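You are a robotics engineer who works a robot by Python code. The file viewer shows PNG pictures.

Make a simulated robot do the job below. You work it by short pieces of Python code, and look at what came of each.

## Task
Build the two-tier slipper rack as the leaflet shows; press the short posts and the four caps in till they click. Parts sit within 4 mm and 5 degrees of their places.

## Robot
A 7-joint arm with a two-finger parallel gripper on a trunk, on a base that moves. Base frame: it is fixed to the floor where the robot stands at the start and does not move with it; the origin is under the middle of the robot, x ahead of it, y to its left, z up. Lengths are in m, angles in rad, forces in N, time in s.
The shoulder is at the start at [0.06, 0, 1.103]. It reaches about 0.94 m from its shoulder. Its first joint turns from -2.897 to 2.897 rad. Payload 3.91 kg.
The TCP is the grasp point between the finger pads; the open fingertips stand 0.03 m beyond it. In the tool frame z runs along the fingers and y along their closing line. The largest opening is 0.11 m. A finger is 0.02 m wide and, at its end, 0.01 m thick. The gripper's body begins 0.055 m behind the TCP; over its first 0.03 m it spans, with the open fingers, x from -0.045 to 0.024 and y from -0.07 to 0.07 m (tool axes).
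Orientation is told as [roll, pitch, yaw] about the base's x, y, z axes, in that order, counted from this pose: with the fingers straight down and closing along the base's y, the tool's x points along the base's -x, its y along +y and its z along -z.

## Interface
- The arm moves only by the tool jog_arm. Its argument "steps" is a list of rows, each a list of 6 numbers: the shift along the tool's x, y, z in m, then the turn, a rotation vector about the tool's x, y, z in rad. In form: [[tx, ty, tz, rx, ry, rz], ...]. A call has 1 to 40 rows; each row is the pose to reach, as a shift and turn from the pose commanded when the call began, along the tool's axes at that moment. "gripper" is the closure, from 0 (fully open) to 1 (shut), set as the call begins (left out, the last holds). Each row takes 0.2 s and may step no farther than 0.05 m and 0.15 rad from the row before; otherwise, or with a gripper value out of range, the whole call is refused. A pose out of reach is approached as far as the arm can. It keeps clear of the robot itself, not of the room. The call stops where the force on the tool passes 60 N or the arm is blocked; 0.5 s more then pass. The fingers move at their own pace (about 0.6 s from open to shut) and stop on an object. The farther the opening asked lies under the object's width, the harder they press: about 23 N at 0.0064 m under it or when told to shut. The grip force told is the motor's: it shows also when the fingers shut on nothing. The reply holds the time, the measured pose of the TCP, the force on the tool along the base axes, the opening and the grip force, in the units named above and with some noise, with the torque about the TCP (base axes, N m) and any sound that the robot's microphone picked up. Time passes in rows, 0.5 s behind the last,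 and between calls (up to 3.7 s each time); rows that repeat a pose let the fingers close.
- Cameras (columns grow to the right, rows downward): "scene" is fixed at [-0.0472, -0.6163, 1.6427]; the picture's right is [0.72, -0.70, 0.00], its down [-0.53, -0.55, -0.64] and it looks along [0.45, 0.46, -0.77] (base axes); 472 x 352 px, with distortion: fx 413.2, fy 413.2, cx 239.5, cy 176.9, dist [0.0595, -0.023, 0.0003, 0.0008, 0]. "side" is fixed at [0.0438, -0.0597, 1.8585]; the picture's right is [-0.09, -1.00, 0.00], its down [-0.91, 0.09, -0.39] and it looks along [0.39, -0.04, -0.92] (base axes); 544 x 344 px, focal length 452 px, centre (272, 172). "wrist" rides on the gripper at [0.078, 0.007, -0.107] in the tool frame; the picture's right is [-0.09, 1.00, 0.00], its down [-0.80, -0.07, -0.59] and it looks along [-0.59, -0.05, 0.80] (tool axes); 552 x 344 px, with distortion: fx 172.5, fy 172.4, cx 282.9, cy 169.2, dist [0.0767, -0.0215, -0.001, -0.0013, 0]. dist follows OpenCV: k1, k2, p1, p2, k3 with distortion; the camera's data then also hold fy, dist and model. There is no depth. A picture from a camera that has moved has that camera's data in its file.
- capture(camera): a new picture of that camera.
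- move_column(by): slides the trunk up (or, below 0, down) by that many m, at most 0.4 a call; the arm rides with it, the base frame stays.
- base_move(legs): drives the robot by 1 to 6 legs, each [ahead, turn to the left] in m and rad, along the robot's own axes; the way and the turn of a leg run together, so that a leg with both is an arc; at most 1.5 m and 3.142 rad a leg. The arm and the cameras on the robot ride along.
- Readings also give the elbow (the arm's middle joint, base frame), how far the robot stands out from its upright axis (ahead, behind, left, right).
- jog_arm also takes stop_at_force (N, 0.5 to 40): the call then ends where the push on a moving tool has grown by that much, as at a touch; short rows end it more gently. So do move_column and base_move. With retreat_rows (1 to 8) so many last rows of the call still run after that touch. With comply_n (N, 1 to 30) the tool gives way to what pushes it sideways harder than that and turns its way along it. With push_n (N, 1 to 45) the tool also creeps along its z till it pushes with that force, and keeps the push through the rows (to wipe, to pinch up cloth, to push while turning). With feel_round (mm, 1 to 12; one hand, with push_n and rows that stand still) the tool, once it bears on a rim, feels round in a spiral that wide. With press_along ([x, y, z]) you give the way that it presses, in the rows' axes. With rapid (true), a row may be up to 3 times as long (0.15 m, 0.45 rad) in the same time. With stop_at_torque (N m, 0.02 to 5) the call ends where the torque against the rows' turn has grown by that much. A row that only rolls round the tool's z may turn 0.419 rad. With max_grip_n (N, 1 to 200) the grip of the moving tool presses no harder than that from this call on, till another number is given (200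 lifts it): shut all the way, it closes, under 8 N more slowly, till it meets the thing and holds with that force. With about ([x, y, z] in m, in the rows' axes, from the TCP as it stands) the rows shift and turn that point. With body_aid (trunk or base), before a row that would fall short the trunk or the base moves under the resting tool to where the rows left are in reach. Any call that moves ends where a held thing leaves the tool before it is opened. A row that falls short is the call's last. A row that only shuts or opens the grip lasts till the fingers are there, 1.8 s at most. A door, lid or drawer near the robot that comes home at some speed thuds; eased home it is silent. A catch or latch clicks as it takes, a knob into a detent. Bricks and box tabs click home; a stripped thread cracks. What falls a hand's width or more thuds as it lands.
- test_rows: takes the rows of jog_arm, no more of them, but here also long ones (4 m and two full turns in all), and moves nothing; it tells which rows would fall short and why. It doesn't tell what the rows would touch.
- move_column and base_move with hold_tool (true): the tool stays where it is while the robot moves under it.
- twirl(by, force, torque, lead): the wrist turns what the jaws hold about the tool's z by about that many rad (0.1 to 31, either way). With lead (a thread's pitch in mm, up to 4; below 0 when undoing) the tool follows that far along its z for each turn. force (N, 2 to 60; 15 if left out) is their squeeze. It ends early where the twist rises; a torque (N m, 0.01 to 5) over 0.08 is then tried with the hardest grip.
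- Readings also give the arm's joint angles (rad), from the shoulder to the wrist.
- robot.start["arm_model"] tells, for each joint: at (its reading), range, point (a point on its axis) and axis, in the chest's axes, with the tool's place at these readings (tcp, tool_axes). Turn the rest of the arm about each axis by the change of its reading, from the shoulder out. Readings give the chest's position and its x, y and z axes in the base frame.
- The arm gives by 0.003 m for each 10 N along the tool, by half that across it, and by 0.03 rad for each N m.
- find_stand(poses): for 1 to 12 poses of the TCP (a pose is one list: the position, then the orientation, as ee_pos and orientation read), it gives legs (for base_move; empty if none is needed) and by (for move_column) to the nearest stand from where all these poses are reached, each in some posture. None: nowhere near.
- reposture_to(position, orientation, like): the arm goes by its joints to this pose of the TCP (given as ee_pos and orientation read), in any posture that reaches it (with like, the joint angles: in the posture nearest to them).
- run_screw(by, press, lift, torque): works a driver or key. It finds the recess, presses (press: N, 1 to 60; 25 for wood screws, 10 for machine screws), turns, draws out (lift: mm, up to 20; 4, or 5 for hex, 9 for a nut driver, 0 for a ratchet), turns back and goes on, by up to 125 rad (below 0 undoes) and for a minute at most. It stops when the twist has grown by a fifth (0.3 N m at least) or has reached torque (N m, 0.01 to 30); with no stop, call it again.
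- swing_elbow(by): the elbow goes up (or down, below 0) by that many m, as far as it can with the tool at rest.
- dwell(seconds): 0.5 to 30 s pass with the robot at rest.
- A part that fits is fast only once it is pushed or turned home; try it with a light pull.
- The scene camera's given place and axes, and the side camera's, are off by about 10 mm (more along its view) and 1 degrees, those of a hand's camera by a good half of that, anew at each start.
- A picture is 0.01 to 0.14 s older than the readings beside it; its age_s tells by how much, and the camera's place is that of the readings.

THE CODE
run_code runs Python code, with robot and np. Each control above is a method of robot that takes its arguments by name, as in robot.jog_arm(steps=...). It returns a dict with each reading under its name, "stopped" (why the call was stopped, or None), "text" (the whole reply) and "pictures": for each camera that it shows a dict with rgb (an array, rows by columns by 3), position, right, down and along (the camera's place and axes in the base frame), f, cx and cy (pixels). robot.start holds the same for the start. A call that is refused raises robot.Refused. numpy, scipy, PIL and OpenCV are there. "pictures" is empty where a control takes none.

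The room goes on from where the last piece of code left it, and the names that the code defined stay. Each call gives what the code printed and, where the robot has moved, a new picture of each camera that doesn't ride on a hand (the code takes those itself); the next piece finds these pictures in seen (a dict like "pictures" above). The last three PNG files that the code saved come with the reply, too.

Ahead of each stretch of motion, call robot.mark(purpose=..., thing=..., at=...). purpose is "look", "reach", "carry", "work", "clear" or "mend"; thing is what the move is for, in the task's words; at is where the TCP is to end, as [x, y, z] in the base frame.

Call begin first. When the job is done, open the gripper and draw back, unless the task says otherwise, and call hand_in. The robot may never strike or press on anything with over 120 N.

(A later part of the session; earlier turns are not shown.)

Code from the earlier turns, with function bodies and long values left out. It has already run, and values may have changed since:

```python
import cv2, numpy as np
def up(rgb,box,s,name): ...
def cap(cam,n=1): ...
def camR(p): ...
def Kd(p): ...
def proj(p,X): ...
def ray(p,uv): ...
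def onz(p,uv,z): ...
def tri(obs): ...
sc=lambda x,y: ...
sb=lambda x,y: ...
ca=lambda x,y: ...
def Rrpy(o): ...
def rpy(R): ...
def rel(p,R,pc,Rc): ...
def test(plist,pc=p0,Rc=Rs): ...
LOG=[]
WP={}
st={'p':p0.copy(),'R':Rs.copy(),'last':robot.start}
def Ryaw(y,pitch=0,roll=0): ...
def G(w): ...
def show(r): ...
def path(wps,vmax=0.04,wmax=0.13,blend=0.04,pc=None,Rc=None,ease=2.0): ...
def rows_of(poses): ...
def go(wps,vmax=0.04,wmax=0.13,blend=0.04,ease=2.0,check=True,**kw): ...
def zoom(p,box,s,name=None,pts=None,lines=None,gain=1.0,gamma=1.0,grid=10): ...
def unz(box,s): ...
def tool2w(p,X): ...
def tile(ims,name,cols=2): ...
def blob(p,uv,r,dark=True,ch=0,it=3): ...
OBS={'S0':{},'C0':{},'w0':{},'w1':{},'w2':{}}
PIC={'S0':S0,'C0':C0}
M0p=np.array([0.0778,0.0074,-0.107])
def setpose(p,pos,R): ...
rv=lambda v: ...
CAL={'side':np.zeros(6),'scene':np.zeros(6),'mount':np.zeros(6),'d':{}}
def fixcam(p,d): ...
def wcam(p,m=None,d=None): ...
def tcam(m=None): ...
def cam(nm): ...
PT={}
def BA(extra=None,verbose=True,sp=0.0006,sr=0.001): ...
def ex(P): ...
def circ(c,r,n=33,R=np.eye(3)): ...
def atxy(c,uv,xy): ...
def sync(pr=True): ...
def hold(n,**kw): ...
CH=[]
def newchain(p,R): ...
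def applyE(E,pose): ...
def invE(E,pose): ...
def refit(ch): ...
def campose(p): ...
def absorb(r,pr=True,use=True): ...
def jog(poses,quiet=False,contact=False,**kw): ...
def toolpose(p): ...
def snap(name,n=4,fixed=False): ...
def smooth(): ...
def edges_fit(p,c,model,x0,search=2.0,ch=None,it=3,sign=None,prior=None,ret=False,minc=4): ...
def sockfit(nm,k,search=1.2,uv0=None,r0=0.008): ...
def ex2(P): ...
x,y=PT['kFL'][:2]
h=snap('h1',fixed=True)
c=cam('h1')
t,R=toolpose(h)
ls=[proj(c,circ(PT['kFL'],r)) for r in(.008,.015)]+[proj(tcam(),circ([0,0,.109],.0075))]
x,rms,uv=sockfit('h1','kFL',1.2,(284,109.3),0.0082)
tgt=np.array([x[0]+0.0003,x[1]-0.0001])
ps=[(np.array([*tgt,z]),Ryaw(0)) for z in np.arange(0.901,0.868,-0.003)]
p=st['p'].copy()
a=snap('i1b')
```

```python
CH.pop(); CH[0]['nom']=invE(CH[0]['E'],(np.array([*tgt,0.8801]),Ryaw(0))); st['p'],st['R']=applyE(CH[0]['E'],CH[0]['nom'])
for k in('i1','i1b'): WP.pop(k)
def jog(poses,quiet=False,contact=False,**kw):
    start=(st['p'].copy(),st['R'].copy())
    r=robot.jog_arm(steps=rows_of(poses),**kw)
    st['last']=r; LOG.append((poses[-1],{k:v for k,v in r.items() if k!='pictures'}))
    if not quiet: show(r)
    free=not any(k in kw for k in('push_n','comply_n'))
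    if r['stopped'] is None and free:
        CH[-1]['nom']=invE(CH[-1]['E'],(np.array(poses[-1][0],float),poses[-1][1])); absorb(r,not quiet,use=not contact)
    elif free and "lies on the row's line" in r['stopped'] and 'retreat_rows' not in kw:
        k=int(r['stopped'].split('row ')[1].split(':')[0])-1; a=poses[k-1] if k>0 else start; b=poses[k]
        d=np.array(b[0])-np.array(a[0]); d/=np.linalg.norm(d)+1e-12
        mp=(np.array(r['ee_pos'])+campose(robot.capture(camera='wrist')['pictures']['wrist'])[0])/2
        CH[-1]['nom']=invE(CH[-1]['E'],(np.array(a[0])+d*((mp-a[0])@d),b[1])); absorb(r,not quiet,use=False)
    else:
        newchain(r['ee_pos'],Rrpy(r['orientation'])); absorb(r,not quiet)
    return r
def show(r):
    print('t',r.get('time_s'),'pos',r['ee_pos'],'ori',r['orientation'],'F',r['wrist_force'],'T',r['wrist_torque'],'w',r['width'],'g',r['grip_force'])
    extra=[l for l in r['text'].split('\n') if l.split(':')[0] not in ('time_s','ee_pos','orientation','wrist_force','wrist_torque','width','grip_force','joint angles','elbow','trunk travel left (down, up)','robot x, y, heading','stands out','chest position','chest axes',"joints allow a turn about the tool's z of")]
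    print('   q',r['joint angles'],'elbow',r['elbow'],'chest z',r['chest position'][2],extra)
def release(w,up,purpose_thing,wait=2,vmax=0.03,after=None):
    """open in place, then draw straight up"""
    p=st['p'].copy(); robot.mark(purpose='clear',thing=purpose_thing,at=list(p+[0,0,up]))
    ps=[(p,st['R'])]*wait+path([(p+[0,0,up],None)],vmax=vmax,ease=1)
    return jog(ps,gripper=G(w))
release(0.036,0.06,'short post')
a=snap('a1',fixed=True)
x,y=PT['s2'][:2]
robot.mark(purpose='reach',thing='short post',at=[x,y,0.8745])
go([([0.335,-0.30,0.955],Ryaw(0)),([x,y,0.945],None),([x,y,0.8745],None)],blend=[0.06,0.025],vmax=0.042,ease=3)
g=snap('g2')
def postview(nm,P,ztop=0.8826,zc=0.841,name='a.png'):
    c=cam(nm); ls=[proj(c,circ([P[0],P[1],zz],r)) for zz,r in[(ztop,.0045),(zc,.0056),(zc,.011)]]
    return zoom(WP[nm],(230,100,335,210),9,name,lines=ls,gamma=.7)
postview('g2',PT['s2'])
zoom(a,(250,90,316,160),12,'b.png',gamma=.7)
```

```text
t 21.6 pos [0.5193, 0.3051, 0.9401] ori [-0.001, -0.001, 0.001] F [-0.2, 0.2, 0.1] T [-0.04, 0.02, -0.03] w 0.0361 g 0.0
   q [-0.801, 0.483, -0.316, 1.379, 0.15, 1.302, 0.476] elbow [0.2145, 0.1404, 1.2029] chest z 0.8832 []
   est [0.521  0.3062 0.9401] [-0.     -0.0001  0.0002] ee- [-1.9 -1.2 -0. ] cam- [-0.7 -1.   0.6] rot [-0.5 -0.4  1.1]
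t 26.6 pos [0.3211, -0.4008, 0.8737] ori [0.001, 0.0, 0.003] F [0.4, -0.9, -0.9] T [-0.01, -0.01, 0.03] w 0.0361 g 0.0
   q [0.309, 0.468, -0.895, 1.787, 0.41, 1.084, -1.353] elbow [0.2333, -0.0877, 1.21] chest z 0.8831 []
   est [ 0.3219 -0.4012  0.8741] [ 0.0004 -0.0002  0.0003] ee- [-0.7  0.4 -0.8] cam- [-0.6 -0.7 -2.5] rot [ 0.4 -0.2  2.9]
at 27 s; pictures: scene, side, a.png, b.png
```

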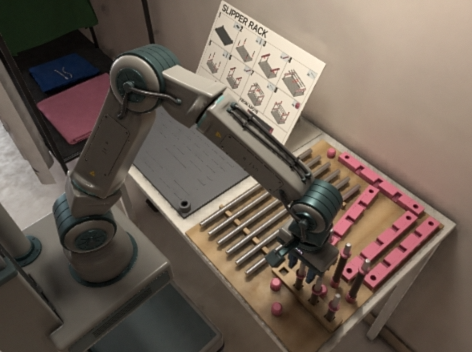

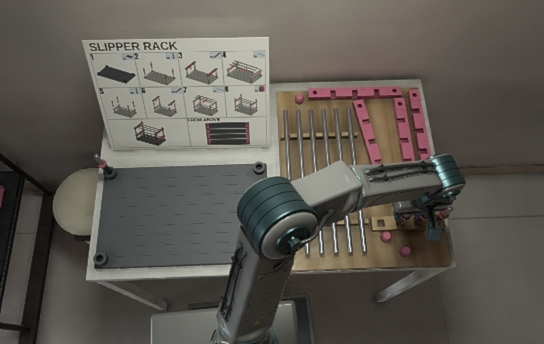

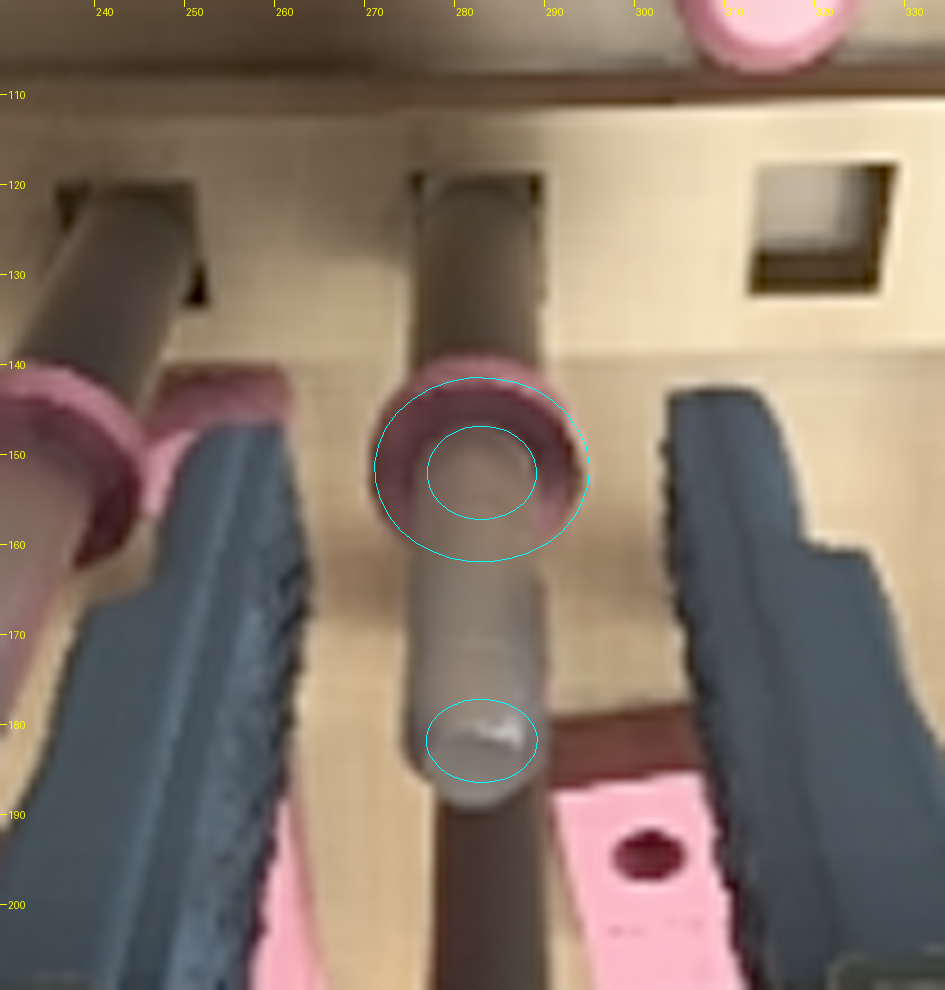

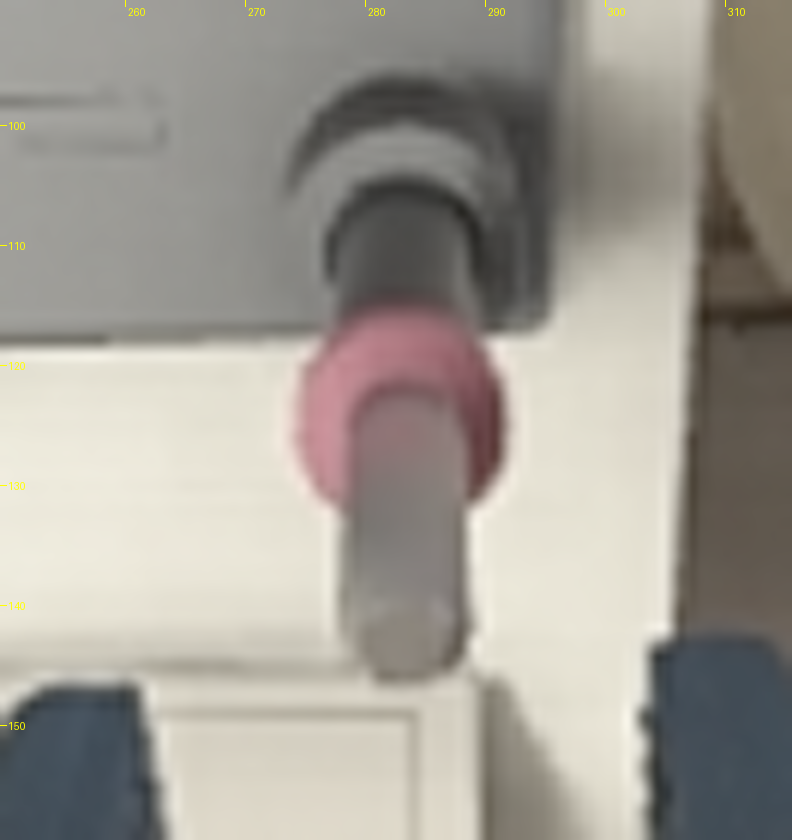

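```python
def carry_post(k,nm,vias=()):
    hold(1,gripper=1.0,contact=True,quiet=True); print('grip',st['last']['width'],st['last']['grip_force'],st['last']['wrist_force'])
    x,y=PT[k][:2]; robot.mark(purpose='carry',thing='short post',at=[x,y,0.879])
    p=st['p'].copy()
    go([(p+[0,0,0.08],None)]+[(v,None) for v in vias]+[([x,y,0.944],Ryaw(0))],blend=[0.035]+[0.08]*len(vias),vmax=0.042,ease=3)
    h=snap(nm,fixed=True); c=cam(nm)
    x,rms,uv=sockfit(nm,k,1.6,None,0.0083); print('socket',x,rms,uv,'PT',PT[k])
    ls=[proj(c,circ([x[0],x[1],PT[k][2]],r)) for r in(x[2],.015)]+[proj(tcam(),circ([0,0,.109],.0075))]
    zoom(h,(250,85,316,150),15,'a.png',lines=ls,gamma=.7)
    return x,uv
xs,uv=carry_post('kNL','h2',vias=[[0.34,0.0,0.955]])
```

```text
grip 0.0109 22.2 [-0.2, -0.3, 0.0]
t 32.5 pos [0.3019, 0.3198, 0.9445] ori [0.001, -0.001, -0.005] F [-0.4, -0.9, -0.8] T [-0.01, 0.02, 0.03] w 0.0109 g 22.8
   q [-0.714, 0.077, 0.222, 1.92, -0.019, 1.145, 0.948] elbow [0.104, 0.0482, 1.2617] chest z 0.8835 []
   est [0.3022 0.3189 0.944 ] [ 0.0001 -0.0004 -0.0005] ee- [-0.2  1.   0.5] cam- [ 0.5  0.8 -0.2] rot [ 0.7 -1.1 -6.5]
socket [0.301  0.3189 0.0087] 0.2369802610972268 [282.9895 108.3308] PT [0.3021 0.3188 0.7906]
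at 33 s; pictures: scene, side, a.png
```

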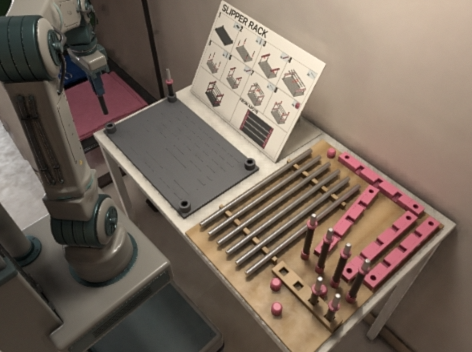

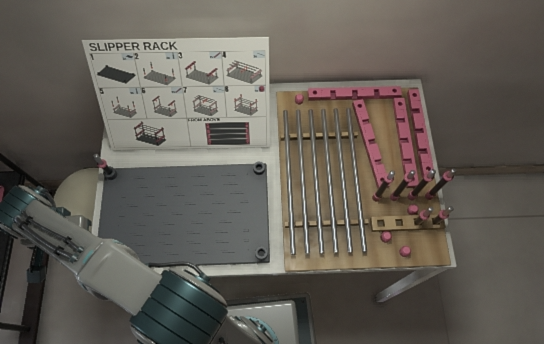

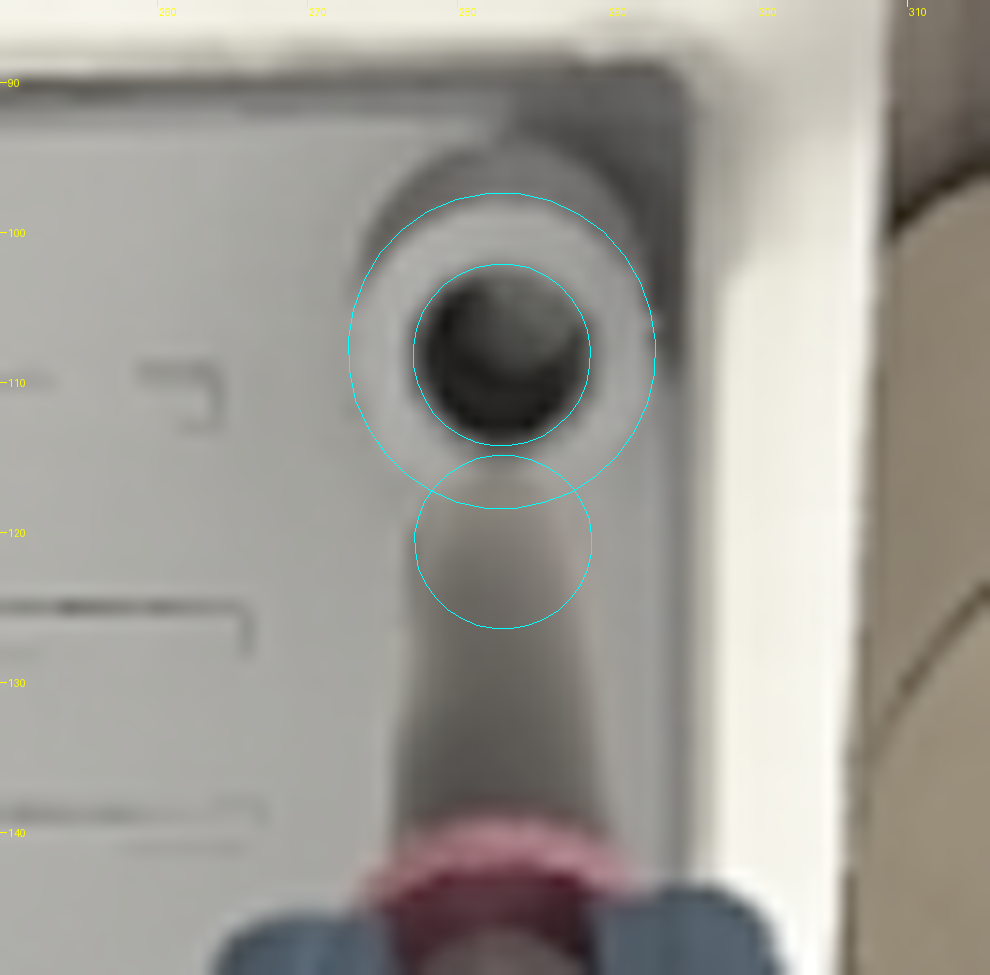

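```python
def press_post(tgt,F=8):
    go([([*tgt,0.903],Ryaw(0))],vmax=0.015,quiet=True)
    robot.mark(purpose='work',thing='short post',at=[*tgt,0.878])
    ps=[(np.array([*tgt,z]),Ryaw(0)) for z in np.arange(0.899,0.866,-0.004)]
    r=jog(ps,stop_at_force=F)
    if 'heard' not in r['text']: print('NO CLICK'); return False
    p=st['p'].copy(); r=jog([(p+[0,0,0.0015],st['R'])]*3,contact=True); return True
OBS['h2']={'kNL':(*uv,.25)}
ok=press_post([xs[0]-0.0001,xs[1]])
a=cap('wrist',2); zoom(a,(250,90,316,160),12,'a.png',gamma=.7)
```

```text
t 36.0 pos [0.3009, 0.3202, 0.8758] ori [0.001, -0.001, -0.005] F [0.3, 0.4, -2.5] T [0.03, 0.0, 0.01] w 0.0109 g 22.8
   q [-0.717, 0.148, 0.225, 2.042, -0.042, 0.955, 0.97] elbow [0.1248, 0.0696, 1.2523] chest z 0.8834 ['heard: snap', "stopped in row 8: the force on the tool changed by as much as was asked; the commanded pose now lies on the row's line, as far along as the tool got"]
   est [0.3009 0.3189 0.8768] [0. 0. 0.] ee- [-0.   1.3 -1. ] cam- [-0.1  1.2  1. ] rot [-0.4 -0.7 -5.3]
t 36.7 pos [0.3011, 0.3187, 0.8775] ori [0.001, -0.001, -0.003] F [-0.1, 1.3, -6.0] T [0.04, 0.03, 0.01] w 0.0109 g 23.5
   q [-0.716, 0.147, 0.225, 2.044, -0.038, 0.955, 0.967] elbow [0.1248, 0.0696, 1.2523] chest z 0.8835 ['mean force: [-1.02, 1.54, -5.54]']
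   est [0.3009 0.3189 0.8783] [0. 0. 0.] ee- [ 0.2 -0.2 -0.8] cam- [ 1.4  0.4 -1.1] rot [ 0.7 -0.7 -3.6]
at 37 s; pictures: scene, side, a.png
```

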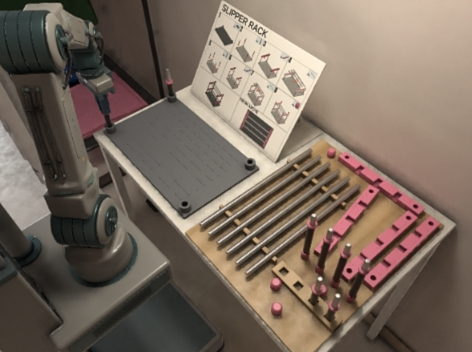

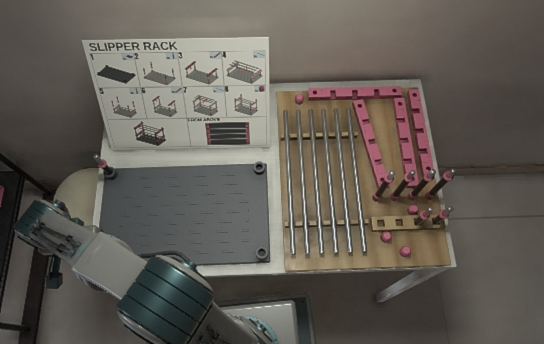

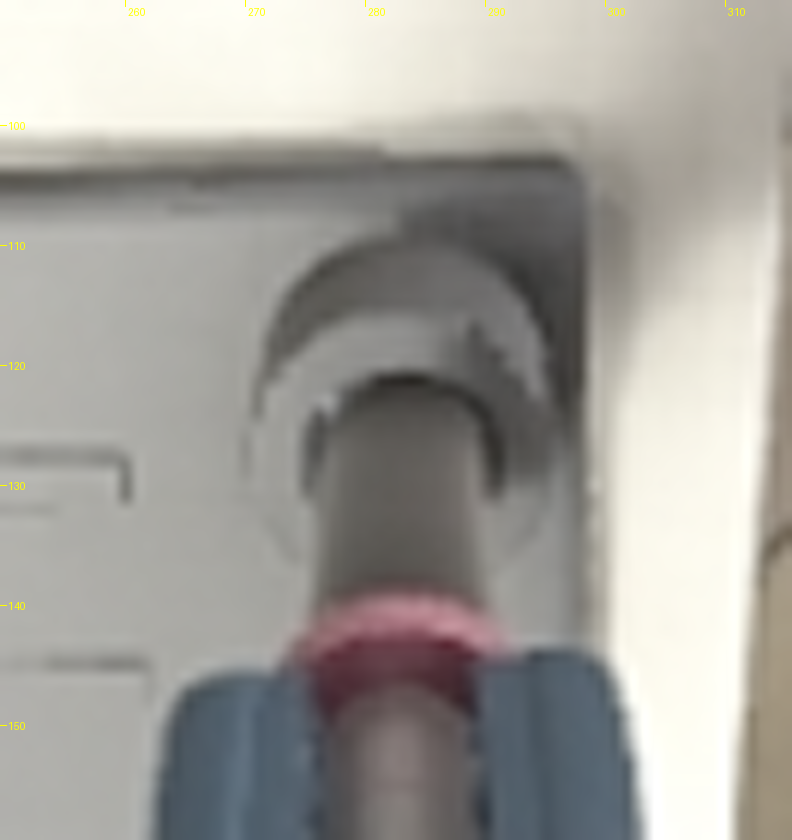

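```python
def fetch_post(k,nm,vias):
    release(0.036,0.055,'short post'); snap('a_'+nm,fixed=True)
    x,y=PT[k][:2]; robot.mark(purpose='reach',thing='short post',at=[x,y,0.8745])
    go([(v,Ryaw(0)) for v in vias]+[([x,y,0.945],Ryaw(0)),([x,y,0.8745],None)],blend=[0.06]*len(vias)+[0.025],vmax=0.042,ease=3)
    snap(nm); postview(nm,PT[k])
fetch_post('s3','g3',[[0.34,-0.02,0.955]])
```

```text
t 38.8 pos [0.3004, 0.3183, 0.9342] ori [0.001, -0.001, -0.005] F [0.3, 0.3, 0.6] T [0.02, 0.01, -0.03] w 0.0359 g 0.1
   q [-0.707, 0.084, 0.229, 1.943, -0.021, 1.117, 0.949] elbow [0.1046, 0.0494, 1.2577] chest z 0.8835 []
   est [0.301  0.3189 0.9335] [ 0.0001  0.     -0.0007] ee- [-0.5 -0.6  0.9] cam- [ 0.9 -0.5  1.3] rot [ 0.2 -1.2 -6. ]
t 44.0 pos [0.3192, -0.4465, 0.8746] ori [0.001, -0.001, -0.005] F [0.0, -0.5, 0.0] T [0.03, 0.0, -0.02] w 0.0359 g 0.0
   q [0.443, 0.557, -0.848, 1.646, 0.45, 1.145, -1.401] elbow [0.2497, -0.1225, 1.196] chest z 0.8836 []
   est [ 0.3188 -0.4461  0.8746] [-0.     -0.0002 -0.0005] ee- [ 0.1 -0.6  0.1] cam- [-0.1 -0.7  0.3] rot [-0.5 -0.7 -4.7]
at 44 s; pictures: scene, side, a.png
```

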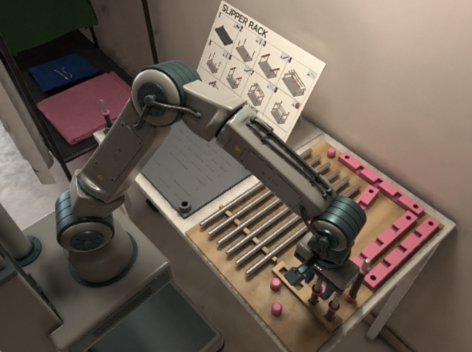

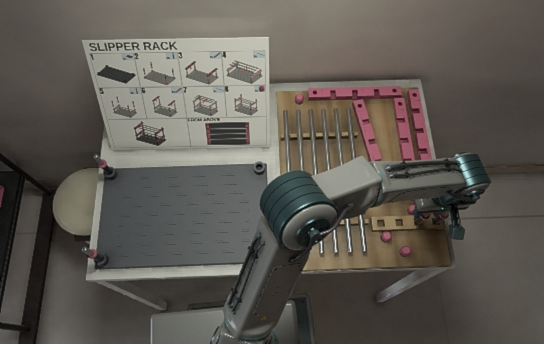

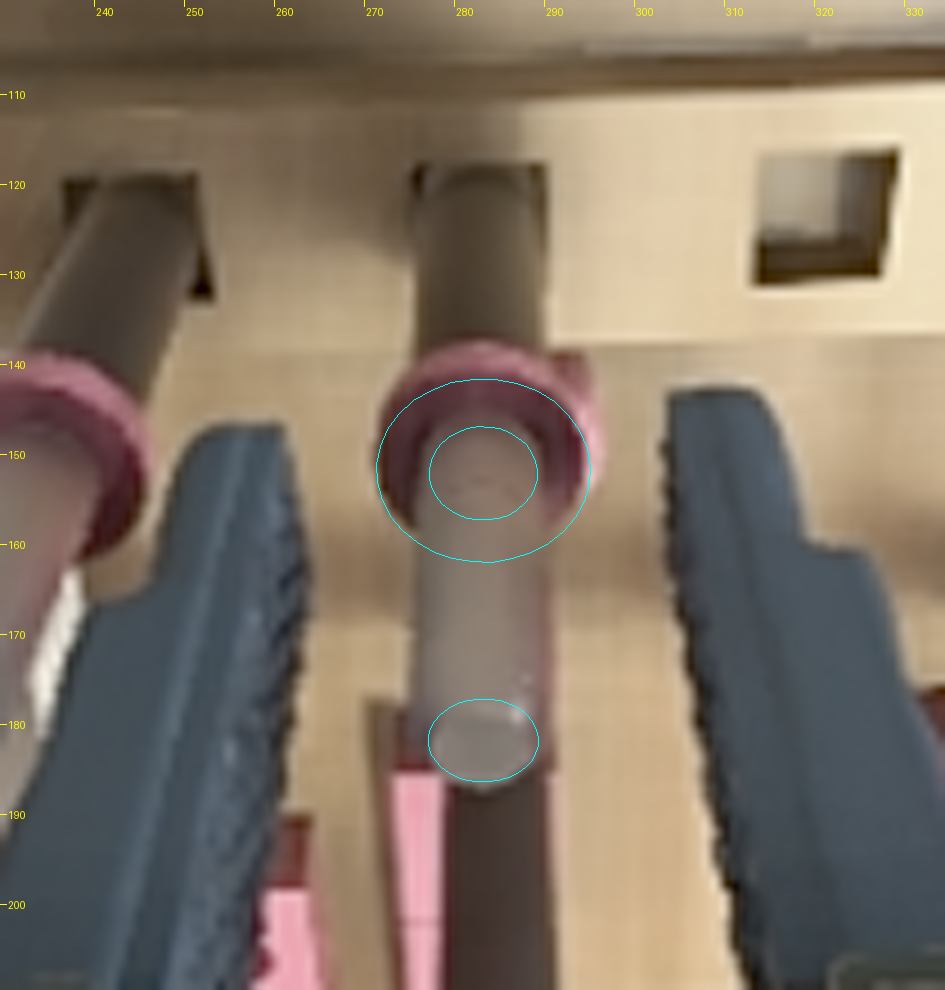

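```python
xs,uv=carry_post('kFR','h3',vias=[[0.335,-0.28,0.955]])
```

```text
grip 0.0111 23.0 [-0.6, 0.5, 0.5]
t 48.0 pos [0.4981, -0.0733, 0.9446] ori [0.0, 0.003, 0.0] F [-0.3, 0.5, -0.9] T [-0.04, -0.02, -0.02] w 0.0111 g 22.9
   q [-0.449, 0.234, -0.719, 1.784, 0.164, 1.187, -0.319] elbow [0.1768, 0.0272, 1.2443] chest z 0.8829 []
   est [ 0.4974 -0.0736  0.9441] [ 0.      0.     -0.0001] ee- [0.7 0.2 0.6] cam- [ 1.1 -1.   1.6] rot [-0.5  1.9 -0.2]
socket [ 0.4971 -0.0736  0.009 ] 0.3451160809378005 [283.0565 108.988 ] PT [ 0.4974 -0.0735  0.7908]
at 48 s; pictures: scene, side, a.png
```

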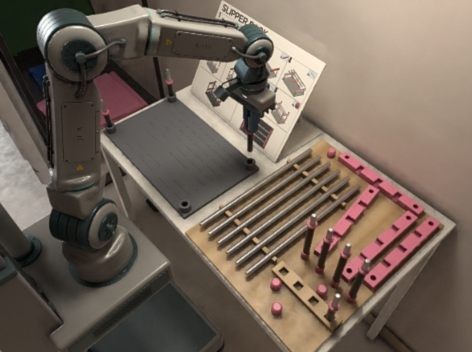

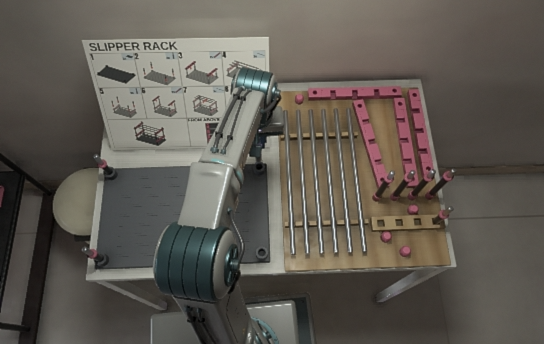

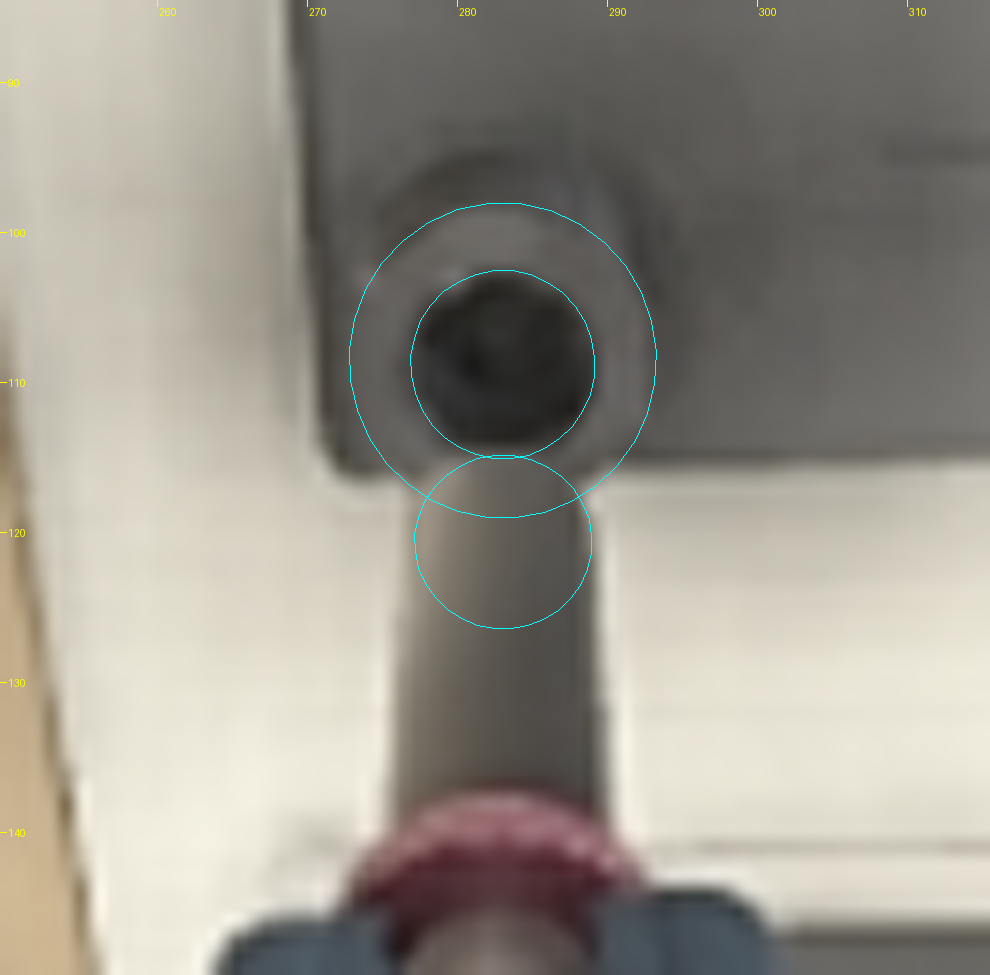

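```python
OBS['h3']={'kFR':(283.05,108.7,.3)}
ok=press_post([0.4976,-0.0736])
mf=st['last']['text'].split('mean force: ')[1].split('\n')[0] if ok else None
if ok and eval(mf)[2]<-2.5: fetch_post('s4','g4',[[0.335,-0.26,0.96]])
```

```text
t 51.6 pos [0.4977, -0.0736, 0.8785] ori [0.0, 0.003, -0.002] F [1.6, 0.7, 0.4] T [0.03, -0.08, -0.03] w 0.0111 g 23.2
   q [-0.407, 0.304, -0.684, 1.897, 0.225, 1.016, -0.372] elbow [0.1985, 0.0328, 1.2353] chest z 0.8828 ['heard: snap', "stopped in row 8: the force on the tool changed by as much as was asked; the commanded pose now lies on the row's line, as far along as the tool got"]
   est [ 0.4976 -0.0736  0.8786] [0. 0. 0.] ee- [ 0.1 -0.  -0.1] cam- [ 1.7 -0.8  0.1] rot [-0.1  0.8 -1.9]
t 52.3 pos [0.4973, -0.0746, 0.8777] ori [0.0, 0.001, -0.002] F [1.1, -1.0, -4.7] T [-0.02, -0.1, -0.02] w 0.0111 g 22.5
   q [-0.41, 0.3, -0.684, 1.902, 0.222, 1.014, -0.37] elbow [0.201, 0.0324, 1.2388] chest z 0.8828 ['mean force: [1.39, -1.05, -3.87]']
   est [ 0.4976 -0.0736  0.8801] [0. 0. 0.] ee- [-0.3 -1.  -2.4] cam- [ 0.5  0.3 -0.8] rot [ 0.3 -0.3 -2.6]
t 54.4 pos [0.4982, -0.0739, 0.9345] ori [0.0, 0.003, -0.002] F [-0.2, -0.3, -0.5] T [0.02, -0.07, 0.0] w 0.036 g 0.2
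   q [-0.424, 0.236, -0.693, 1.805, 0.162, 1.159, -0.319] elbow [0.177, 0.0258, 1.2472] chest z 0.8829 []
   est [ 0.4977 -0.0737  0.935 ] [ 0.0002  0.0002 -0.0006] ee- [ 0.6 -0.3 -0.6] cam- [-0.7 -1.1 -0.8] rot [-0.2  2.1 -2.1]
t 58.1 pos [0.3164, -0.491, 0.8743] ori [0.0, 0.003, -0.002] F [-0.4, -1.0, -0.6] T [-0.01, 0.01, 0.01] w 0.036 g 0.1
   q [0.545, 0.658, -0.845, 1.492, 0.508, 1.222, -1.459] elbow [0.2599, -0.154, 1.1662] chest z 0.8816 []
   est [ 0.3162 -0.4903  0.8746] [-0.      0.0001 -0.0004] ee- [ 0.1 -0.7 -0.2] cam- [ 1.6 -0.7 -1.5] rot [ 0.4  1.4 -1.9]
at 58 s; pictures: scene, side, a.png
```

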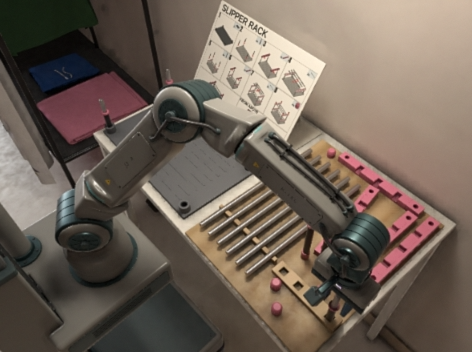

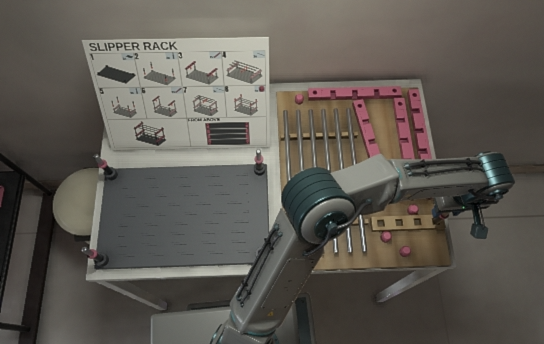

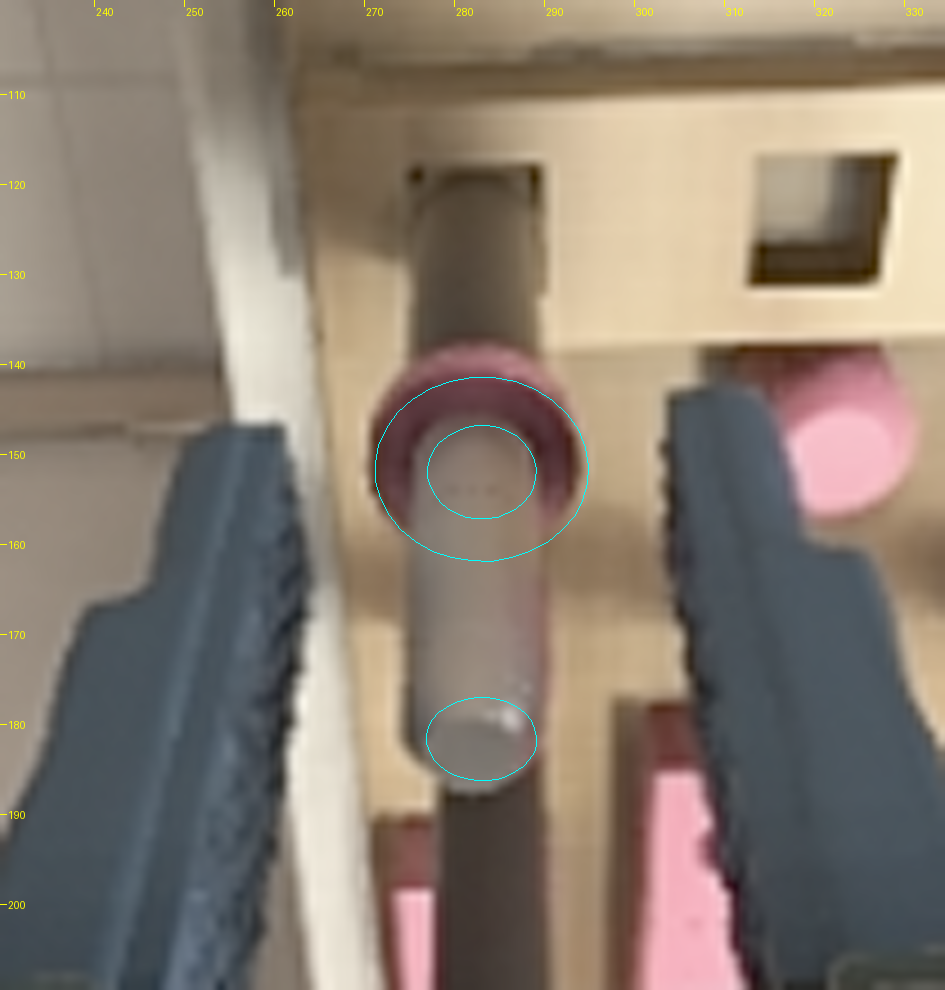

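```python
x,y=PT['kNR'][:2]
ps=path([(st['p']+[0,0,0.08],None),([x,y,0.944],None),([x,y,0.866],None)])
t=robot.test_rows(steps=rows_of(ps))['text']; print(t)
if 'every row' in t: xs,uv=carry_post('kNR','h4')
```

```text
every row is in reach
grip 0.0109 23.4 [-0.1, 0.2, 0.4]
t 62.1 pos [0.2778, -0.0583, 0.9447] ori [-0.002, 0.003, -0.002] F [-0.6, 0.3, 0.3] T [0.03, -0.05, -0.02] w 0.0109 g 22.8
   q [-0.225, -0.433, -0.346, 2.358, -0.154, 1.197, -0.031] elbow [-0.0604, -0.0394, 1.2425] chest z 0.882 []
   est [ 0.2786 -0.0594  0.9441] [ 0.      0.0003 -0.0001] ee- [-0.7  1.1  0.7] cam- [-0.2  0.7 -0. ] rot [-1.2  1.  -1.7]
socket [ 0.2759 -0.0603  0.0091] 0.22255518997651125 [282.2887 107.3142] PT [ 0.2785 -0.0594  0.7905]
at 62 s; pictures: scene, side, a.png
```

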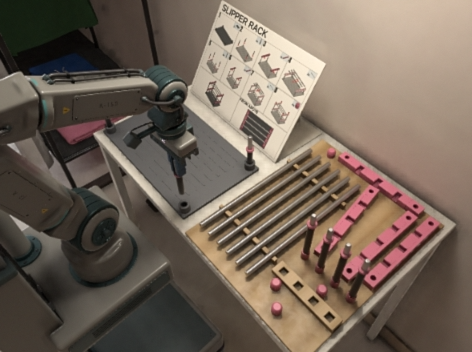

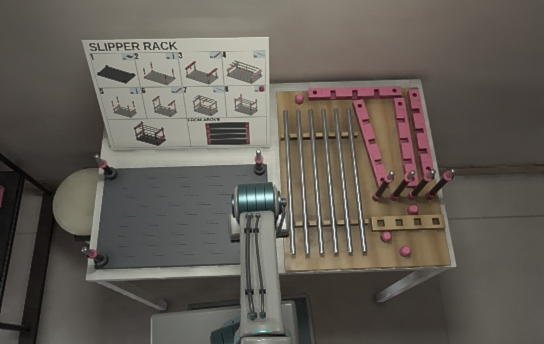

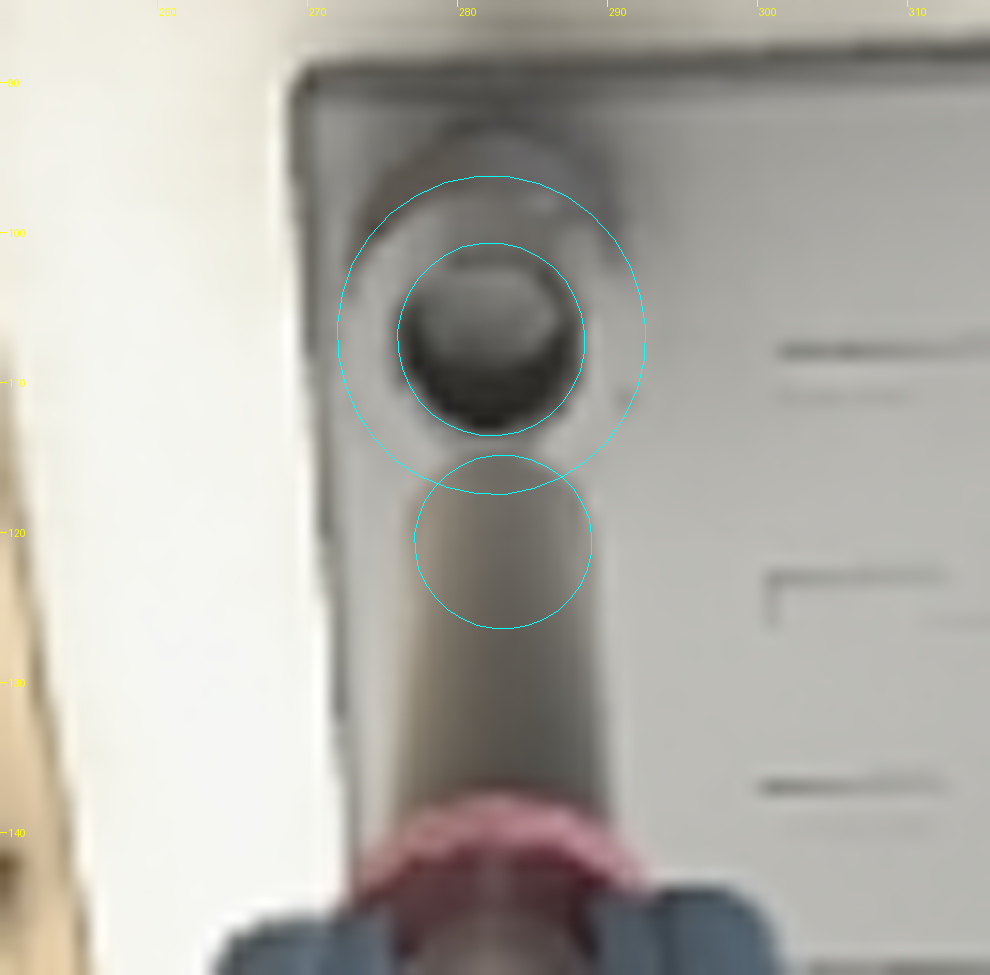

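```python
ok=press_post([0.2768,-0.0602])
a=cap('wrist',2); zoom(a,(250,90,316,160),12,'a.png',gamma=.7)
```

```text
t 65.7 pos [0.2758, -0.0603, 0.8782] ori [0.0, 0.003, -0.002] F [0.7, 0.4, 0.5] T [0.04, -0.03, -0.01] w 0.0109 g 23.2
   q [-0.216, -0.349, -0.391, 2.506, -0.159, 0.965, -0.061] elbow [-0.0286, -0.0365, 1.2512] chest z 0.8819 ['heard: snap', "stopped in row 9: the force on the tool changed by as much as was asked; the commanded pose now lies on the row's line, as far along as the tool got"]
   est [ 0.2768 -0.0602  0.878 ] [0. 0. 0.] ee- [-1.  -0.1  0.2] cam- [ 0.7 -0.2 -0.2] rot [-0.4  0.8 -2.5]
t 66.3 pos [0.2759, -0.0602, 0.8782] ori [0.0, 0.003, -0.002] F [0.1, -0.2, -2.9] T [0.02, -0.04, 0.0] w 0.0109 g 22.9
   q [-0.216, -0.349, -0.391, 2.506, -0.159, 0.965, -0.059] elbow [-0.0296, -0.0366, 1.251] chest z 0.882 ['mean force: [0.66, 0.53, -3.2]']
   est [ 0.2768 -0.0602  0.8795] [-0.  0.  0.] ee- [-0.9 -0.  -1.3] cam- [ 0.8 -0.1 -1.7] rot [-0.5  0.9 -2.5]
at 66 s; pictures: scene, side, a.png
```

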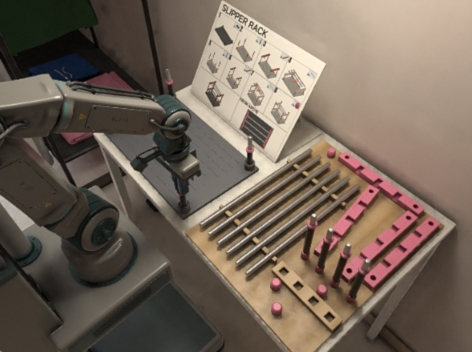

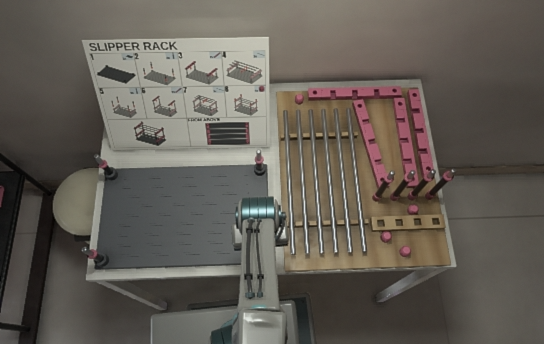

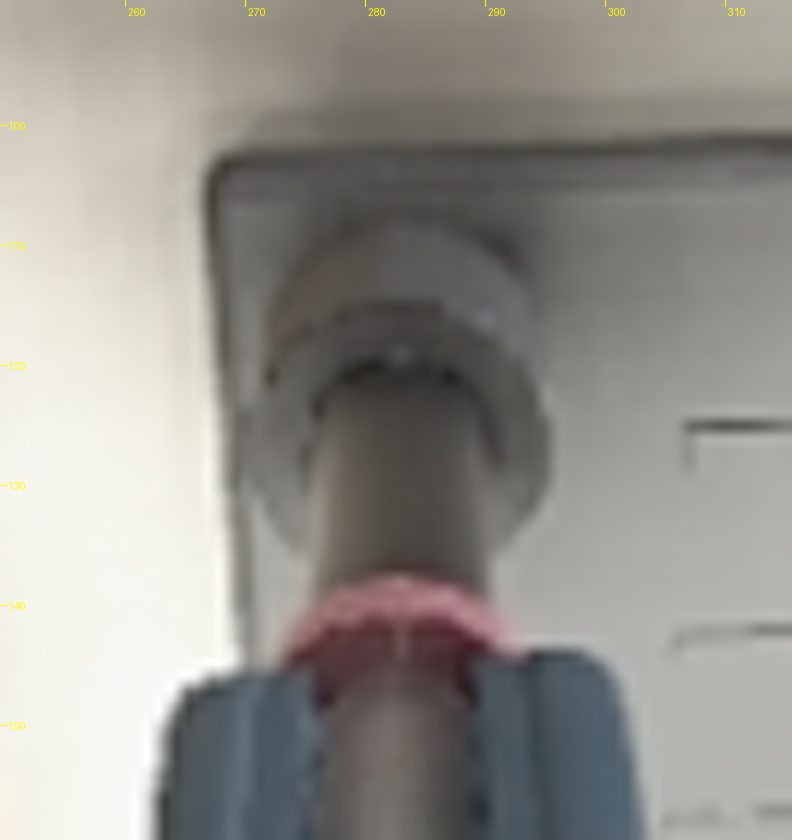

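```python
ims=[]
for nm,key in [('h4','scene'),('h3','scene'),('w2','side'),('h2','scene')]:
    p=WP[nm]; t,R=toolpose(p); c=fixcam(p[key],CAL[key]); ls=[]
    for xx in(0.083,0.10,0.11):
        ls.append(proj(c,np.array([[xx,-.02,-.09],[xx,.035,-.09],[xx,.035,-.14],[xx,-.02,-.14],[xx,-.02,-.09]])@R.T+t))
    uv=proj(c,t+R@[0.04,0,-0.1])[0]
    ims.append(zoom(p[key],(uv[0]-45,uv[1]-40,uv[0]+45,uv[1]+40),8,lines=ls,gamma=.6,pts=proj(c,[t+R@(M0p+CAL['mount'][:3])])))
tile(ims,'a.png')
zoom(WP['g3'],(200,140,400,220),8,'b.png')
print(np.linalg.norm(PT['B1']-PT['B2']),[PT[k] for k in ['B1','B2','C1','C2','D1','D2','A1','A2','l1','l2','l3','l4']])
```

```text
0.21953311589910132 [array([ 0.653 , -0.3613,  0.7855]), array([ 0.4344, -0.3815,  0.7855]), array([ 0.6487, -0.4716,  0.7854]), array([ 0.4293, -0.4575,  0.7854]), array([ 0.6724, -0.5171,  0.7855]), array([ 0.453 , -0.5041,  0.7855]), array([ 0.7061, -0.2457,  0.7855]), array([ 0.6914, -0.4651,  0.7855]), array([ 0.3943, -0.3603,  0.9341]), array([ 0.3916, -0.4054,  0.9342]), array([ 0.389 , -0.4501,  0.9341]), array([ 0.3863, -0.4949,  0.9341])]
at 66 s; pictures: a.png, b.png
```

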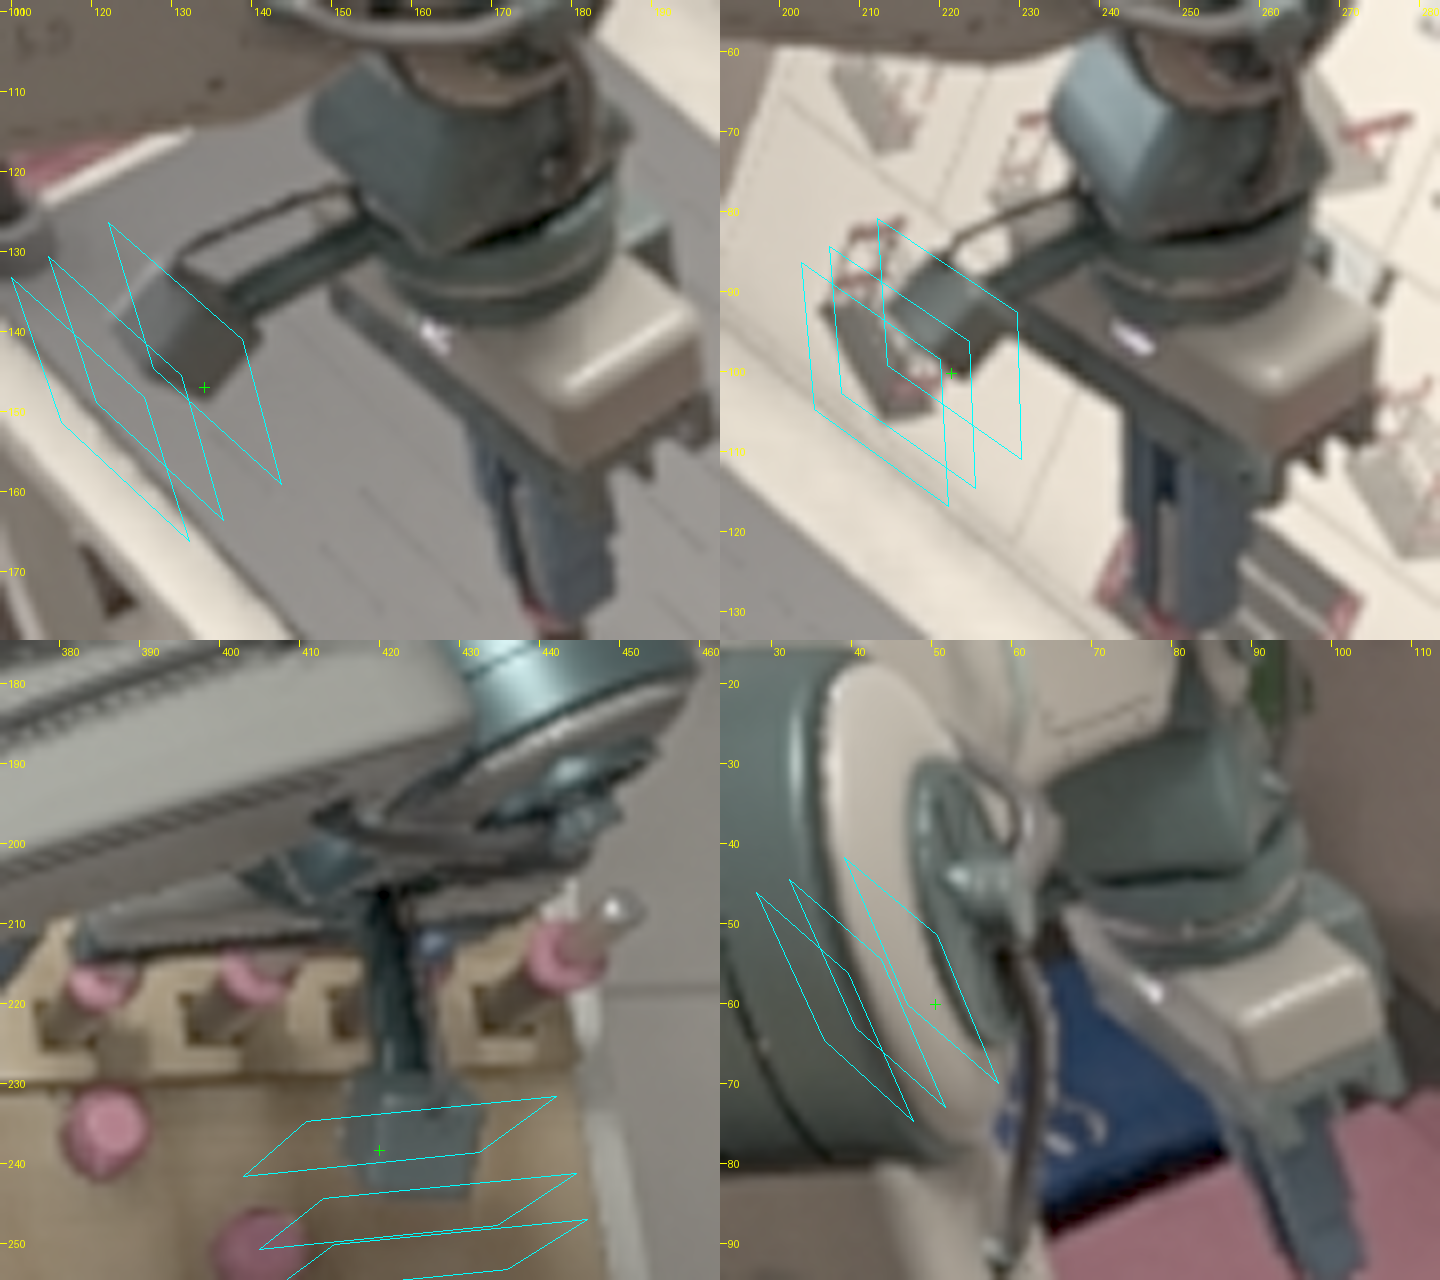

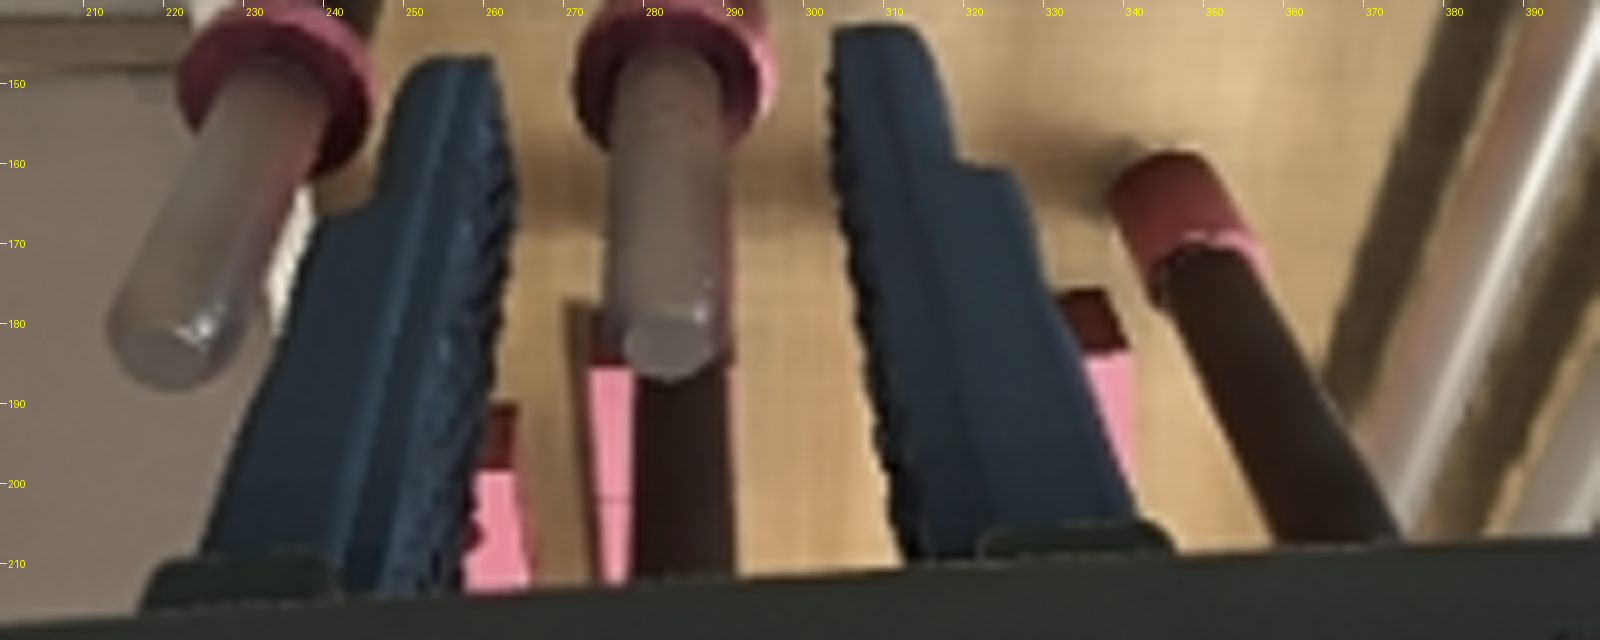

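```python
release(0.044,0.06,'short post'); snap('a_4',fixed=True)
def bargrasp(h_far,h_near,off=0.0285):
    d=(h_far-h_near)[:2]; d/=np.linalg.norm(d); c=(h_far+h_near)[:2]/2-d*off
    return c,np.arctan2(d[1],d[0])
gB,yB=bargrasp(PT['B1'],PT['B2']); print(gB,yB)
robot.mark(purpose='reach',thing='side bar',at=[*gB,0.798])
go([([0.49,-0.32,0.96],Ryaw(yB)),([*gB,0.94],Ryaw(yB)),([*gB,0.90],None)],blend=[0.05,0.02],vmax=0.04,ease=3)
b=snap('b1',fixed=True); c=cam('b1')
zoom(b,(130,20,430,225),5,'a.png',pts=proj(c,[PT[k] for k in ['B1','B2','C1','C2','D1','D2']]))
```

```text
t 68.2 pos [0.2756, -0.0607, 0.939] ori [0.0, 0.003, -0.002] F [0.7, -0.2, 0.3] T [0.0, 0.01, -0.02] w 0.0439 g 0.1
   q [-0.208, -0.431, -0.344, 2.372, -0.154, 1.182, -0.045] elbow [-0.0606, -0.0397, 1.2425] chest z 0.882 []
   est [ 0.2769 -0.0602  0.9395] [-0.0001  0.0003 -0.0001] ee- [-1.2 -0.5 -0.5] cam- [ 0.9 -1.1  0.1] rot [-0.7  0.6 -1.4]
[ 0.5153 -0.374 ] 0.09251652513782624
t 71.3 pos [0.5151, -0.3754, 0.8991] ori [0.004, 0.0, 0.097] F [-0.4, 0.1, -0.8] T [0.04, 0.0, 0.02] w 0.0439 g 0.2
   q [0.304, 0.675, -0.656, 1.285, 0.407, 1.316, -1.052] elbow [0.3013, -0.1021, 1.1591] chest z 0.882 []
   est [ 0.5153 -0.374   0.8997] [0.0006 0.0003 0.093 ] ee- [-0.2 -1.4 -0.9] cam- [ 0.4 -0.4 -0.5] rot [4.1 0.9 4.9]
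at 71 s; pictures: scene, side, a.png
```

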